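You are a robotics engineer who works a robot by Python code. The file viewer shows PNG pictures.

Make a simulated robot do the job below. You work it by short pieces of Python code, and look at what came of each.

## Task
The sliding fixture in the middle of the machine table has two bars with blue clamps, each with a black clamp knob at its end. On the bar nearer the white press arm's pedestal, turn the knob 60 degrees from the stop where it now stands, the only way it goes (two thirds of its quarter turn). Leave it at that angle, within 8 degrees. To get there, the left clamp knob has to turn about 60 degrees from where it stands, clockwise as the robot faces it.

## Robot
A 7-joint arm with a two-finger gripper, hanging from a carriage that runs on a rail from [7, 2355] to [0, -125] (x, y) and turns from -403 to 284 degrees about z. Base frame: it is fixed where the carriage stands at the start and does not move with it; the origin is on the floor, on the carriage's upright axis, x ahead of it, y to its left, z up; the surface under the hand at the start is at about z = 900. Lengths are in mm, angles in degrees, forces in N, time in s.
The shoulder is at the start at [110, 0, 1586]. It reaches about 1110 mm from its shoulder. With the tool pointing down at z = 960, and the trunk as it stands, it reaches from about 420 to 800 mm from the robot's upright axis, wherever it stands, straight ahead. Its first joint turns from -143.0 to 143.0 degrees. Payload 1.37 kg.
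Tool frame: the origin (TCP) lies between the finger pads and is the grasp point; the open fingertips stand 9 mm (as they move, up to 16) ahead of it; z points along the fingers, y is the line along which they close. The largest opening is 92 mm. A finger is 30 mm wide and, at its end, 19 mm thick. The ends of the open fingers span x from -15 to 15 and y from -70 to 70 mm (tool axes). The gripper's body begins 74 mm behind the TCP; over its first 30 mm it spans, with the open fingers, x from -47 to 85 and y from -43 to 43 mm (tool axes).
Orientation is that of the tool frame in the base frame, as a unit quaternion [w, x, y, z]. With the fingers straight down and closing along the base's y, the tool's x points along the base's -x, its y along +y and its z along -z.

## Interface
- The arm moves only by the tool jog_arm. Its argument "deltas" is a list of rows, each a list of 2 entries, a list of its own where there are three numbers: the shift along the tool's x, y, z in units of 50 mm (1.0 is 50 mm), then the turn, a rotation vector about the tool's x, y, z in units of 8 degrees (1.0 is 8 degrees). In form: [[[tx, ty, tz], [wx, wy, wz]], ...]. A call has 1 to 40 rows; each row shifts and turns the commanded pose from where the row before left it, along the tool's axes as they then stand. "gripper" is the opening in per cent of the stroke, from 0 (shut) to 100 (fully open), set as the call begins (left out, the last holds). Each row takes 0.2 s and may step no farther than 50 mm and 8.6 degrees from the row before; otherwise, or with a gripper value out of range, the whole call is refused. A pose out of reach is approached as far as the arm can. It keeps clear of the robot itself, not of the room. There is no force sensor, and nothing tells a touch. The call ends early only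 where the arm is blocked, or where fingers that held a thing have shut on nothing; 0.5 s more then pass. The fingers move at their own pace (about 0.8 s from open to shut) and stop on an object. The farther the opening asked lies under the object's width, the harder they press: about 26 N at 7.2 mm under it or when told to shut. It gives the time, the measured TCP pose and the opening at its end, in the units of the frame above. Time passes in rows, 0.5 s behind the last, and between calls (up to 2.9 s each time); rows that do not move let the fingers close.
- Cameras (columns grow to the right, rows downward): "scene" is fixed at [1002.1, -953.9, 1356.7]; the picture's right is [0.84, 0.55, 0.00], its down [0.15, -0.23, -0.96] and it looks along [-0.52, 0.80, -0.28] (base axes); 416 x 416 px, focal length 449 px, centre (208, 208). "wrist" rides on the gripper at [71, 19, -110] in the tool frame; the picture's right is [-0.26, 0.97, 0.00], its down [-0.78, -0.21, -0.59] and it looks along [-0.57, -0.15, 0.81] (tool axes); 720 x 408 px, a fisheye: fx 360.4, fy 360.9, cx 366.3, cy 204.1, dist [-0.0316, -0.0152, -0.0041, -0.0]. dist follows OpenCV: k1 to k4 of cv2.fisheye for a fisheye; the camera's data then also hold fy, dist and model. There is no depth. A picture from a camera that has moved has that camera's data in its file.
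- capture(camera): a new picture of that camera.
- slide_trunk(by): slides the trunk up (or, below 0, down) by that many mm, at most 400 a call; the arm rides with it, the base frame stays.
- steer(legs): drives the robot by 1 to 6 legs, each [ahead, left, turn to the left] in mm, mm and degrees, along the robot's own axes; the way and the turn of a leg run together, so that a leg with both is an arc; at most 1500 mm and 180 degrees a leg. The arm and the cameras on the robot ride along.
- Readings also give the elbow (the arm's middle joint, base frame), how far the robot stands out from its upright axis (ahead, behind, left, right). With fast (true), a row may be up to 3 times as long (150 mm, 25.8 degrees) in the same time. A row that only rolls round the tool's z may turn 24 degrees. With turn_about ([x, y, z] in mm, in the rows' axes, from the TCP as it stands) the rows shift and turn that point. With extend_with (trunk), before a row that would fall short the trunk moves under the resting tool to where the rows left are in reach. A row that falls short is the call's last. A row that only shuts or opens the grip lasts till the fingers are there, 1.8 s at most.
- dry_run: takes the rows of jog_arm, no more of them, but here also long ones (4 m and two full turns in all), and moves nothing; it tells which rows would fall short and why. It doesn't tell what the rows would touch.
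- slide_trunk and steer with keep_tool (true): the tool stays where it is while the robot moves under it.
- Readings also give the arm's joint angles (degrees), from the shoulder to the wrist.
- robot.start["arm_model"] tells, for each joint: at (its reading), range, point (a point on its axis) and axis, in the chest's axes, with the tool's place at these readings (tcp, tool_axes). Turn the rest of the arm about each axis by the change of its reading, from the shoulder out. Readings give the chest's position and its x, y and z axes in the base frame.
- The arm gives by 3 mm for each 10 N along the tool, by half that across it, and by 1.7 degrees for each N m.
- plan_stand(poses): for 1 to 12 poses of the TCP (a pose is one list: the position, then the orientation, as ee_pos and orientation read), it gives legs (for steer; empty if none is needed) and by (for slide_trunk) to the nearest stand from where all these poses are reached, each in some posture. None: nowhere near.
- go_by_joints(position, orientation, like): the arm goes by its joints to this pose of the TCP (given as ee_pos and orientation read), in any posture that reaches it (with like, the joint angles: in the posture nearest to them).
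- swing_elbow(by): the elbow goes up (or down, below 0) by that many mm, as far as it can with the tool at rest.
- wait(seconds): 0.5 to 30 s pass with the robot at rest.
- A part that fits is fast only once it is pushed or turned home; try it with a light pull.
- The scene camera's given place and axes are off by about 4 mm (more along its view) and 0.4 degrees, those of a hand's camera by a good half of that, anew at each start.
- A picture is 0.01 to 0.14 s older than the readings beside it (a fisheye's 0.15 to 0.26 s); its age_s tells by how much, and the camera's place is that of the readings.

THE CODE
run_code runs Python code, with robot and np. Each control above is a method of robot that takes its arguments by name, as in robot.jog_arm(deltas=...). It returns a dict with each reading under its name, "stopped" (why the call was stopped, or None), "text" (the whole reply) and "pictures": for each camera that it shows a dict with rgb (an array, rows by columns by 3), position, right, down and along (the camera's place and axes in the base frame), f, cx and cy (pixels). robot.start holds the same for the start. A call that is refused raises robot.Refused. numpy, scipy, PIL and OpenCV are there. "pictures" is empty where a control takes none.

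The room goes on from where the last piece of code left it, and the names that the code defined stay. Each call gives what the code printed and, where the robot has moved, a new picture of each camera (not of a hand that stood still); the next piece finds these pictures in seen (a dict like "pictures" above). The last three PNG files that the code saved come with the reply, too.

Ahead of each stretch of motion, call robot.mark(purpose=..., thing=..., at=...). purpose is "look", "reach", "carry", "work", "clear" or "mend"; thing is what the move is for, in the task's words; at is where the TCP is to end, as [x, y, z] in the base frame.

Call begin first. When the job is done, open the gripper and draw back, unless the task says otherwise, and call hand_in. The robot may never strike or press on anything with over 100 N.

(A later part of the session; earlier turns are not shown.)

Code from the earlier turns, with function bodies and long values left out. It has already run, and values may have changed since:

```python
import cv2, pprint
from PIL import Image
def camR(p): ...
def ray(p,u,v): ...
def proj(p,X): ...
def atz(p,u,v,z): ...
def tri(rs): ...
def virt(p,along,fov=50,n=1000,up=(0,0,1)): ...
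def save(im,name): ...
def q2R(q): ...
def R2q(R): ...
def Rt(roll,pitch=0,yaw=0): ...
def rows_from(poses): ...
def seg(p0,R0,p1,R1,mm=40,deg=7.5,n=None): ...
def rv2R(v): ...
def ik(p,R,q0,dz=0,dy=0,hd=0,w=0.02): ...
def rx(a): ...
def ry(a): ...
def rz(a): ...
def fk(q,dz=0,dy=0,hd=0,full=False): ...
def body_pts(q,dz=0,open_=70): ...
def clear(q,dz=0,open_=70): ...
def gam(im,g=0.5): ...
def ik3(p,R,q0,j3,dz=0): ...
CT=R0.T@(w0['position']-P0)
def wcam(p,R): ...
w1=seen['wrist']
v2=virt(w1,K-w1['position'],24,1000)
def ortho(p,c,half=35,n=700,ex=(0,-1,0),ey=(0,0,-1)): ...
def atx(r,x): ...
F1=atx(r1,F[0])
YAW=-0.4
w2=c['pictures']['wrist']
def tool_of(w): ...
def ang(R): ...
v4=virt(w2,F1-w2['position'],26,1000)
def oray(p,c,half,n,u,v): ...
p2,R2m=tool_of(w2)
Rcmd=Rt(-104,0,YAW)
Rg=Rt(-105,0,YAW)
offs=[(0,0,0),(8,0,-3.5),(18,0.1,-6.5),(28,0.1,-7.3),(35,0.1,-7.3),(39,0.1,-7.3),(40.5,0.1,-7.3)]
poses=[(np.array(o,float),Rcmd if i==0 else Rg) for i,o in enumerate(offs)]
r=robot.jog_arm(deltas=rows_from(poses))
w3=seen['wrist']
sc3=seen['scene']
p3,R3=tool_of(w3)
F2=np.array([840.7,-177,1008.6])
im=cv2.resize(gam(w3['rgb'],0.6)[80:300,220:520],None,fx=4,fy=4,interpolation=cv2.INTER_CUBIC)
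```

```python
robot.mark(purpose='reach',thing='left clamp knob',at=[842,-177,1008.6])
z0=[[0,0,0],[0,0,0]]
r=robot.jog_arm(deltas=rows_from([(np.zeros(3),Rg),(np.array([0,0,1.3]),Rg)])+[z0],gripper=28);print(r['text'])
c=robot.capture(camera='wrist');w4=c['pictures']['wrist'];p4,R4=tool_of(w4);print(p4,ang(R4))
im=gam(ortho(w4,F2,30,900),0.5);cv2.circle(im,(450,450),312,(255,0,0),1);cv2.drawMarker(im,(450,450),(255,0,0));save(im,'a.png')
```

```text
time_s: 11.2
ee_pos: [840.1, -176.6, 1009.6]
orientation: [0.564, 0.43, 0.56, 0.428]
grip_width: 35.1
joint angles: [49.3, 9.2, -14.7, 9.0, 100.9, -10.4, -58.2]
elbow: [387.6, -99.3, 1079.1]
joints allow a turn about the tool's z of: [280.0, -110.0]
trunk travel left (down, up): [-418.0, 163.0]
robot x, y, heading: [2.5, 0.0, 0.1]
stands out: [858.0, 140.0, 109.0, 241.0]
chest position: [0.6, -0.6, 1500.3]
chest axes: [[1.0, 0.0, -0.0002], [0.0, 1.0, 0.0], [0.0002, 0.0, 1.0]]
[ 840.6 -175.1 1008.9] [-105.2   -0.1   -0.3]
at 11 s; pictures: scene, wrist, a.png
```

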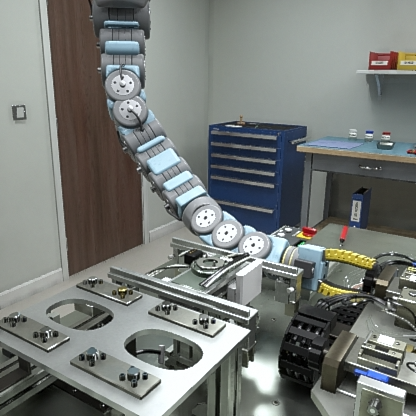

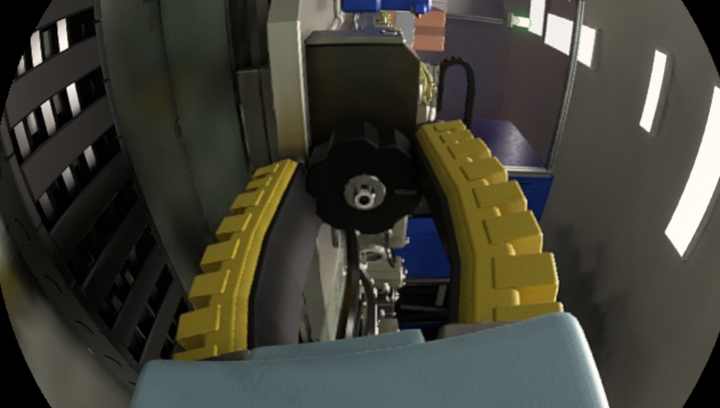

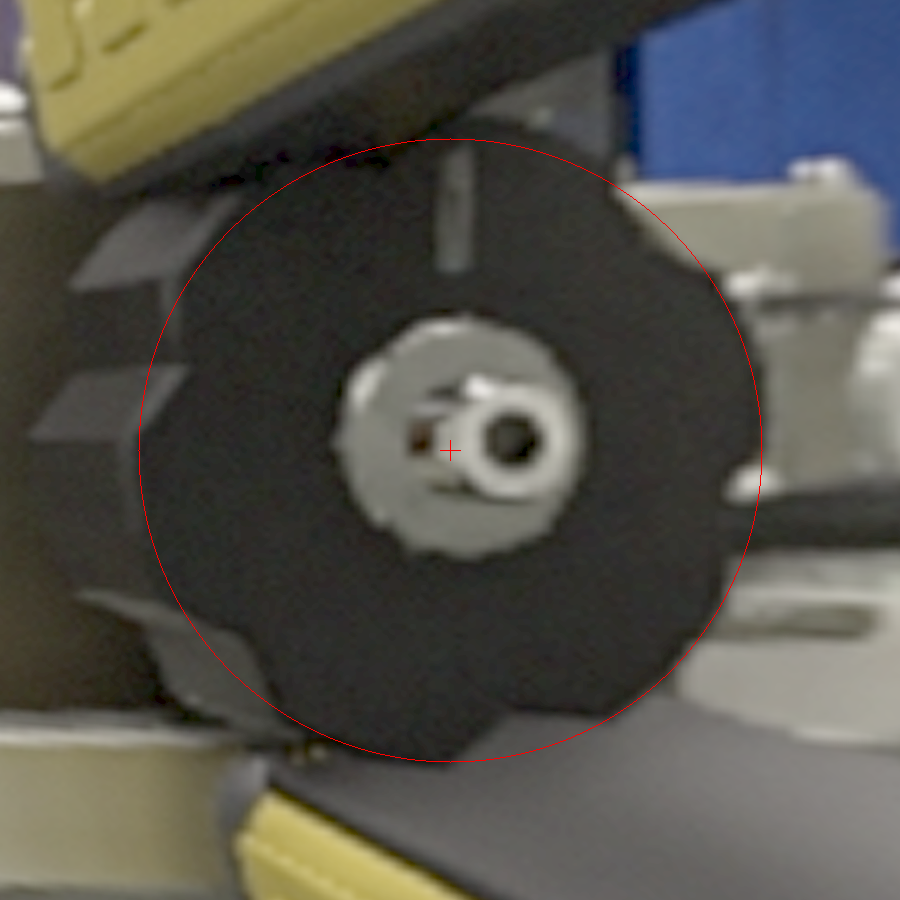

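```python
robot.mark(purpose='work',thing='left clamp knob',at=[842,-177,1008.6])
steps=[2,4,6,7,7.5,7.5,7.5,7,6,4,2]
r=robot.jog_arm(deltas=[[[0,0,0],[0,0,a_/8]] for a_ in steps]);print(sum(steps),r['text'])
c=robot.capture(camera='wrist');w5=c['pictures']['wrist'];p5,R5=tool_of(w5);print(p5,ang(R5))
def dial(w,name):
    im=gam(ortho(w,F2,30,900),0.5);cv2.circle(im,(450,450),312,(255,0,0),1);cv2.drawMarker(im,(450,450),(255,0,0))
    for a_ in (0,52,60,68):
        d=np.array([np.sin(np.radians(a_)),-np.cos(np.radians(a_))]);cv2.line(im,tuple(int(x) for x in 450+d*315),tuple(int(x) for x in 450+d*400),(0,255,0),1)
    save(im,name)
dial(w5,'a.png')
```

```text
60.5 time_s: 13.9
ee_pos: [840.1, -176.6, 1009.9]
orientation: [0.27, 0.655, 0.267, 0.654]
grip_width: 34.9
joint angles: [71.9, 9.7, -23.6, 3.0, 101.3, -11.0, -17.4]
elbow: [389.1, -126.7, 1104.0]
joints allow a turn about the tool's z of: [220.0, -180.0]
trunk travel left (down, up): [-418.0, 163.0]
robot x, y, heading: [2.5, 0.0, 0.1]
stands out: [858.0, 140.0, 100.0, 237.0]
chest position: [-0.7, 0.1, 1502.0]
chest axes: [[1.0, 0.0, 0.0004], [0.0, 1.0, -0.0002], [-0.0004, 0.0002, 1.0]]
[ 843.  -175.9 1009.4] [-44.7   0.1  -0.1]
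at 14 s; pictures: scene, wrist, a.png
```

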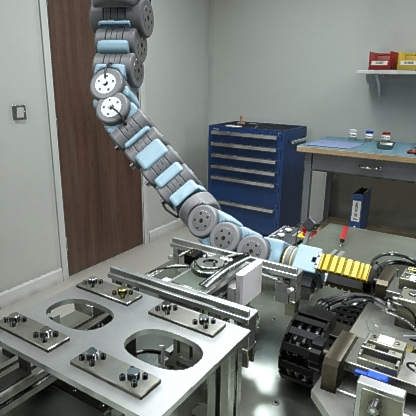

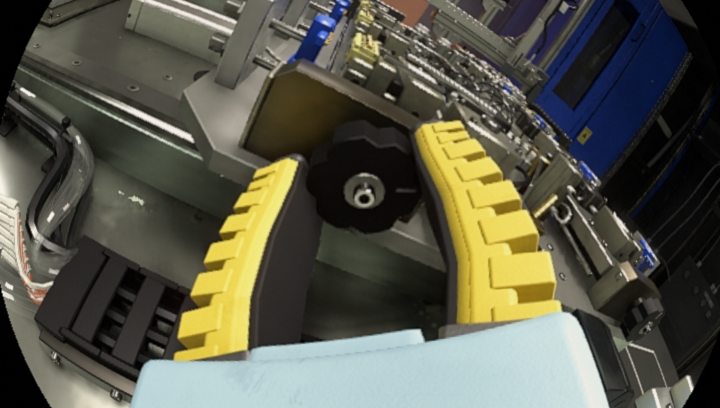

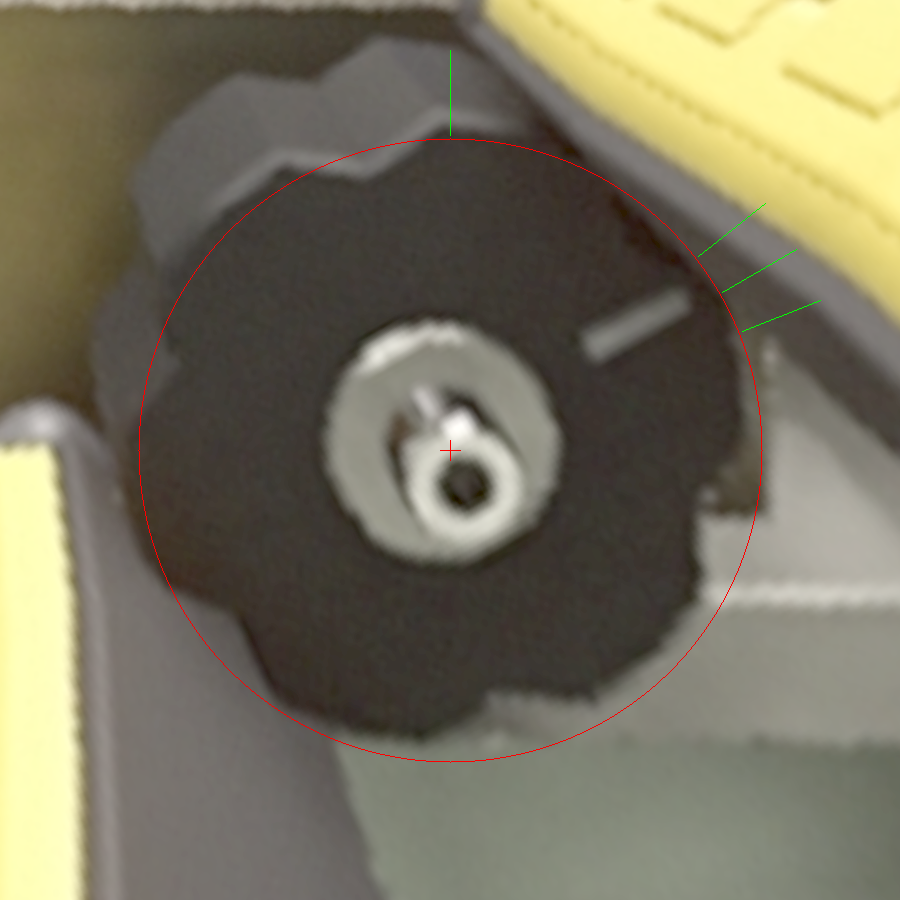

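```python
Re=Rt(-44.5,0,YAW)
offs=[(0,0,0),(-6,0,0),(-18,0,0),(-33,1,2),(-48,4,12),(-60,9,30),(-68,14,52),(-72,18,72),(-74,20,84)]
rows=[z0]+rows_from([(np.array(o,float),Re) for o in offs])
d=robot.dry_run(deltas=rows);print(d['text'])
if 'every row' in d['text']:
    robot.mark(purpose='clear',thing='left clamp knob',at=[768,-157,1093])
    r=robot.jog_arm(deltas=rows,gripper=66);print(r['text'])
    c=robot.capture(camera='wrist');w6=c['pictures']['wrist'];dial(w6,'a.png')
```

```text
every row is in reach
time_s: 17.1
ee_pos: [764.8, -159.9, 1090.9]
orientation: [0.27, 0.655, 0.267, 0.653]
grip_width: 61.0
joint angles: [50.4, 1.2, -21.9, 21.3, 46.0, -15.6, 45.7]
elbow: [342.4, -8.1, 1092.9]
joints allow a turn about the tool's z of: [140.0, -360.0]
trunk travel left (down, up): [-418.0, 163.0]
robot x, y, heading: [2.5, 0.0, 0.1]
stands out: [782.0, 140.0, 119.0, 209.0]
chest position: [-1.0, 0.2, 1501.6]
chest axes: [[1.0, 0.0, 0.0], [0.0, 1.0, -0.0001], [0.0, 0.0001, 1.0]]
at 17 s; pictures: scene, wrist, a.png
```

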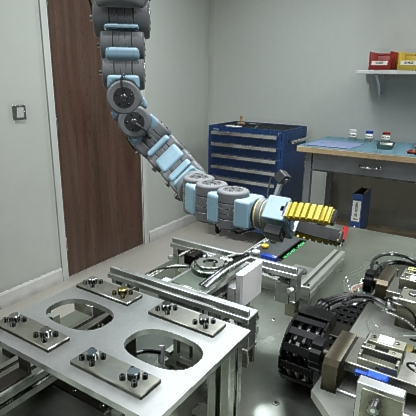

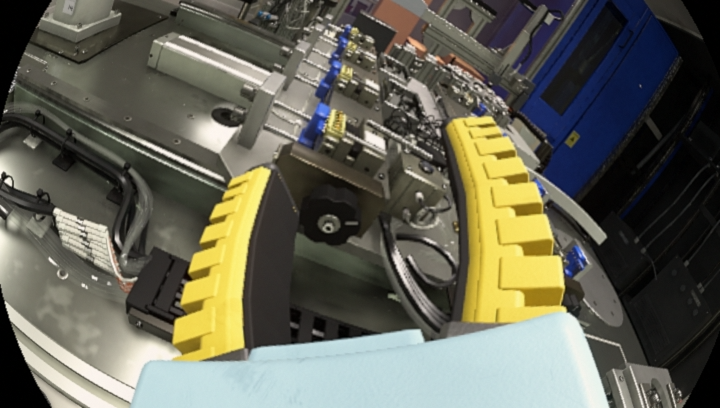

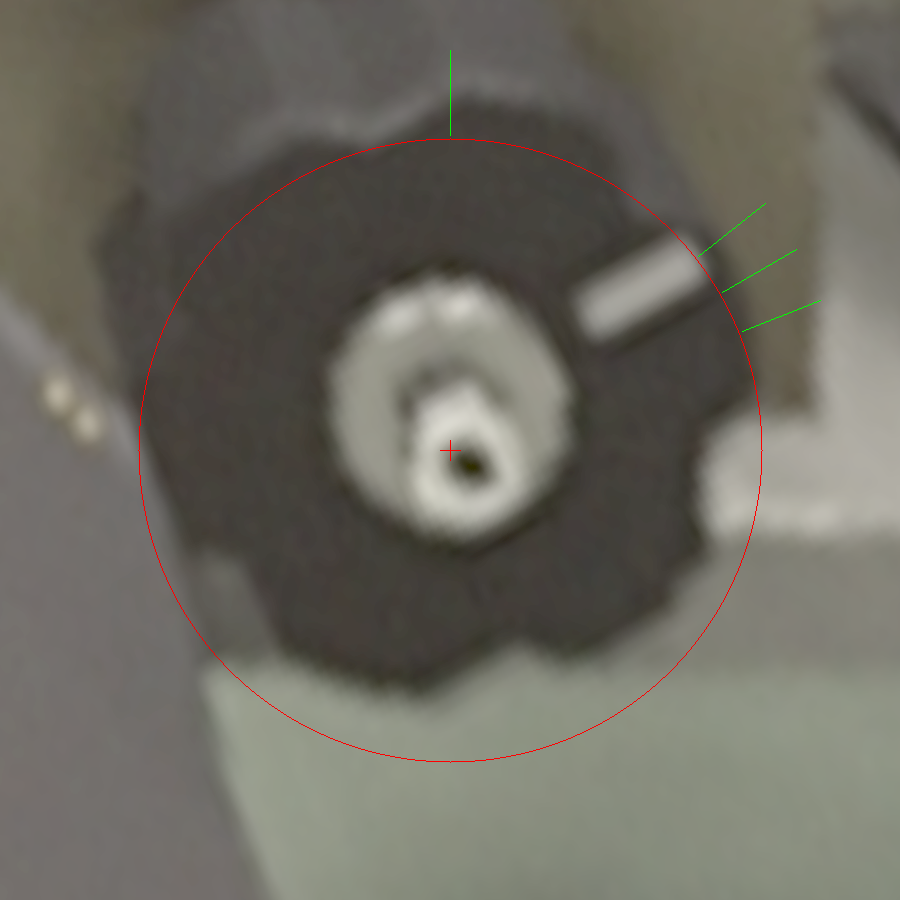

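Request:
hand_in()

```text
Handed in.
```

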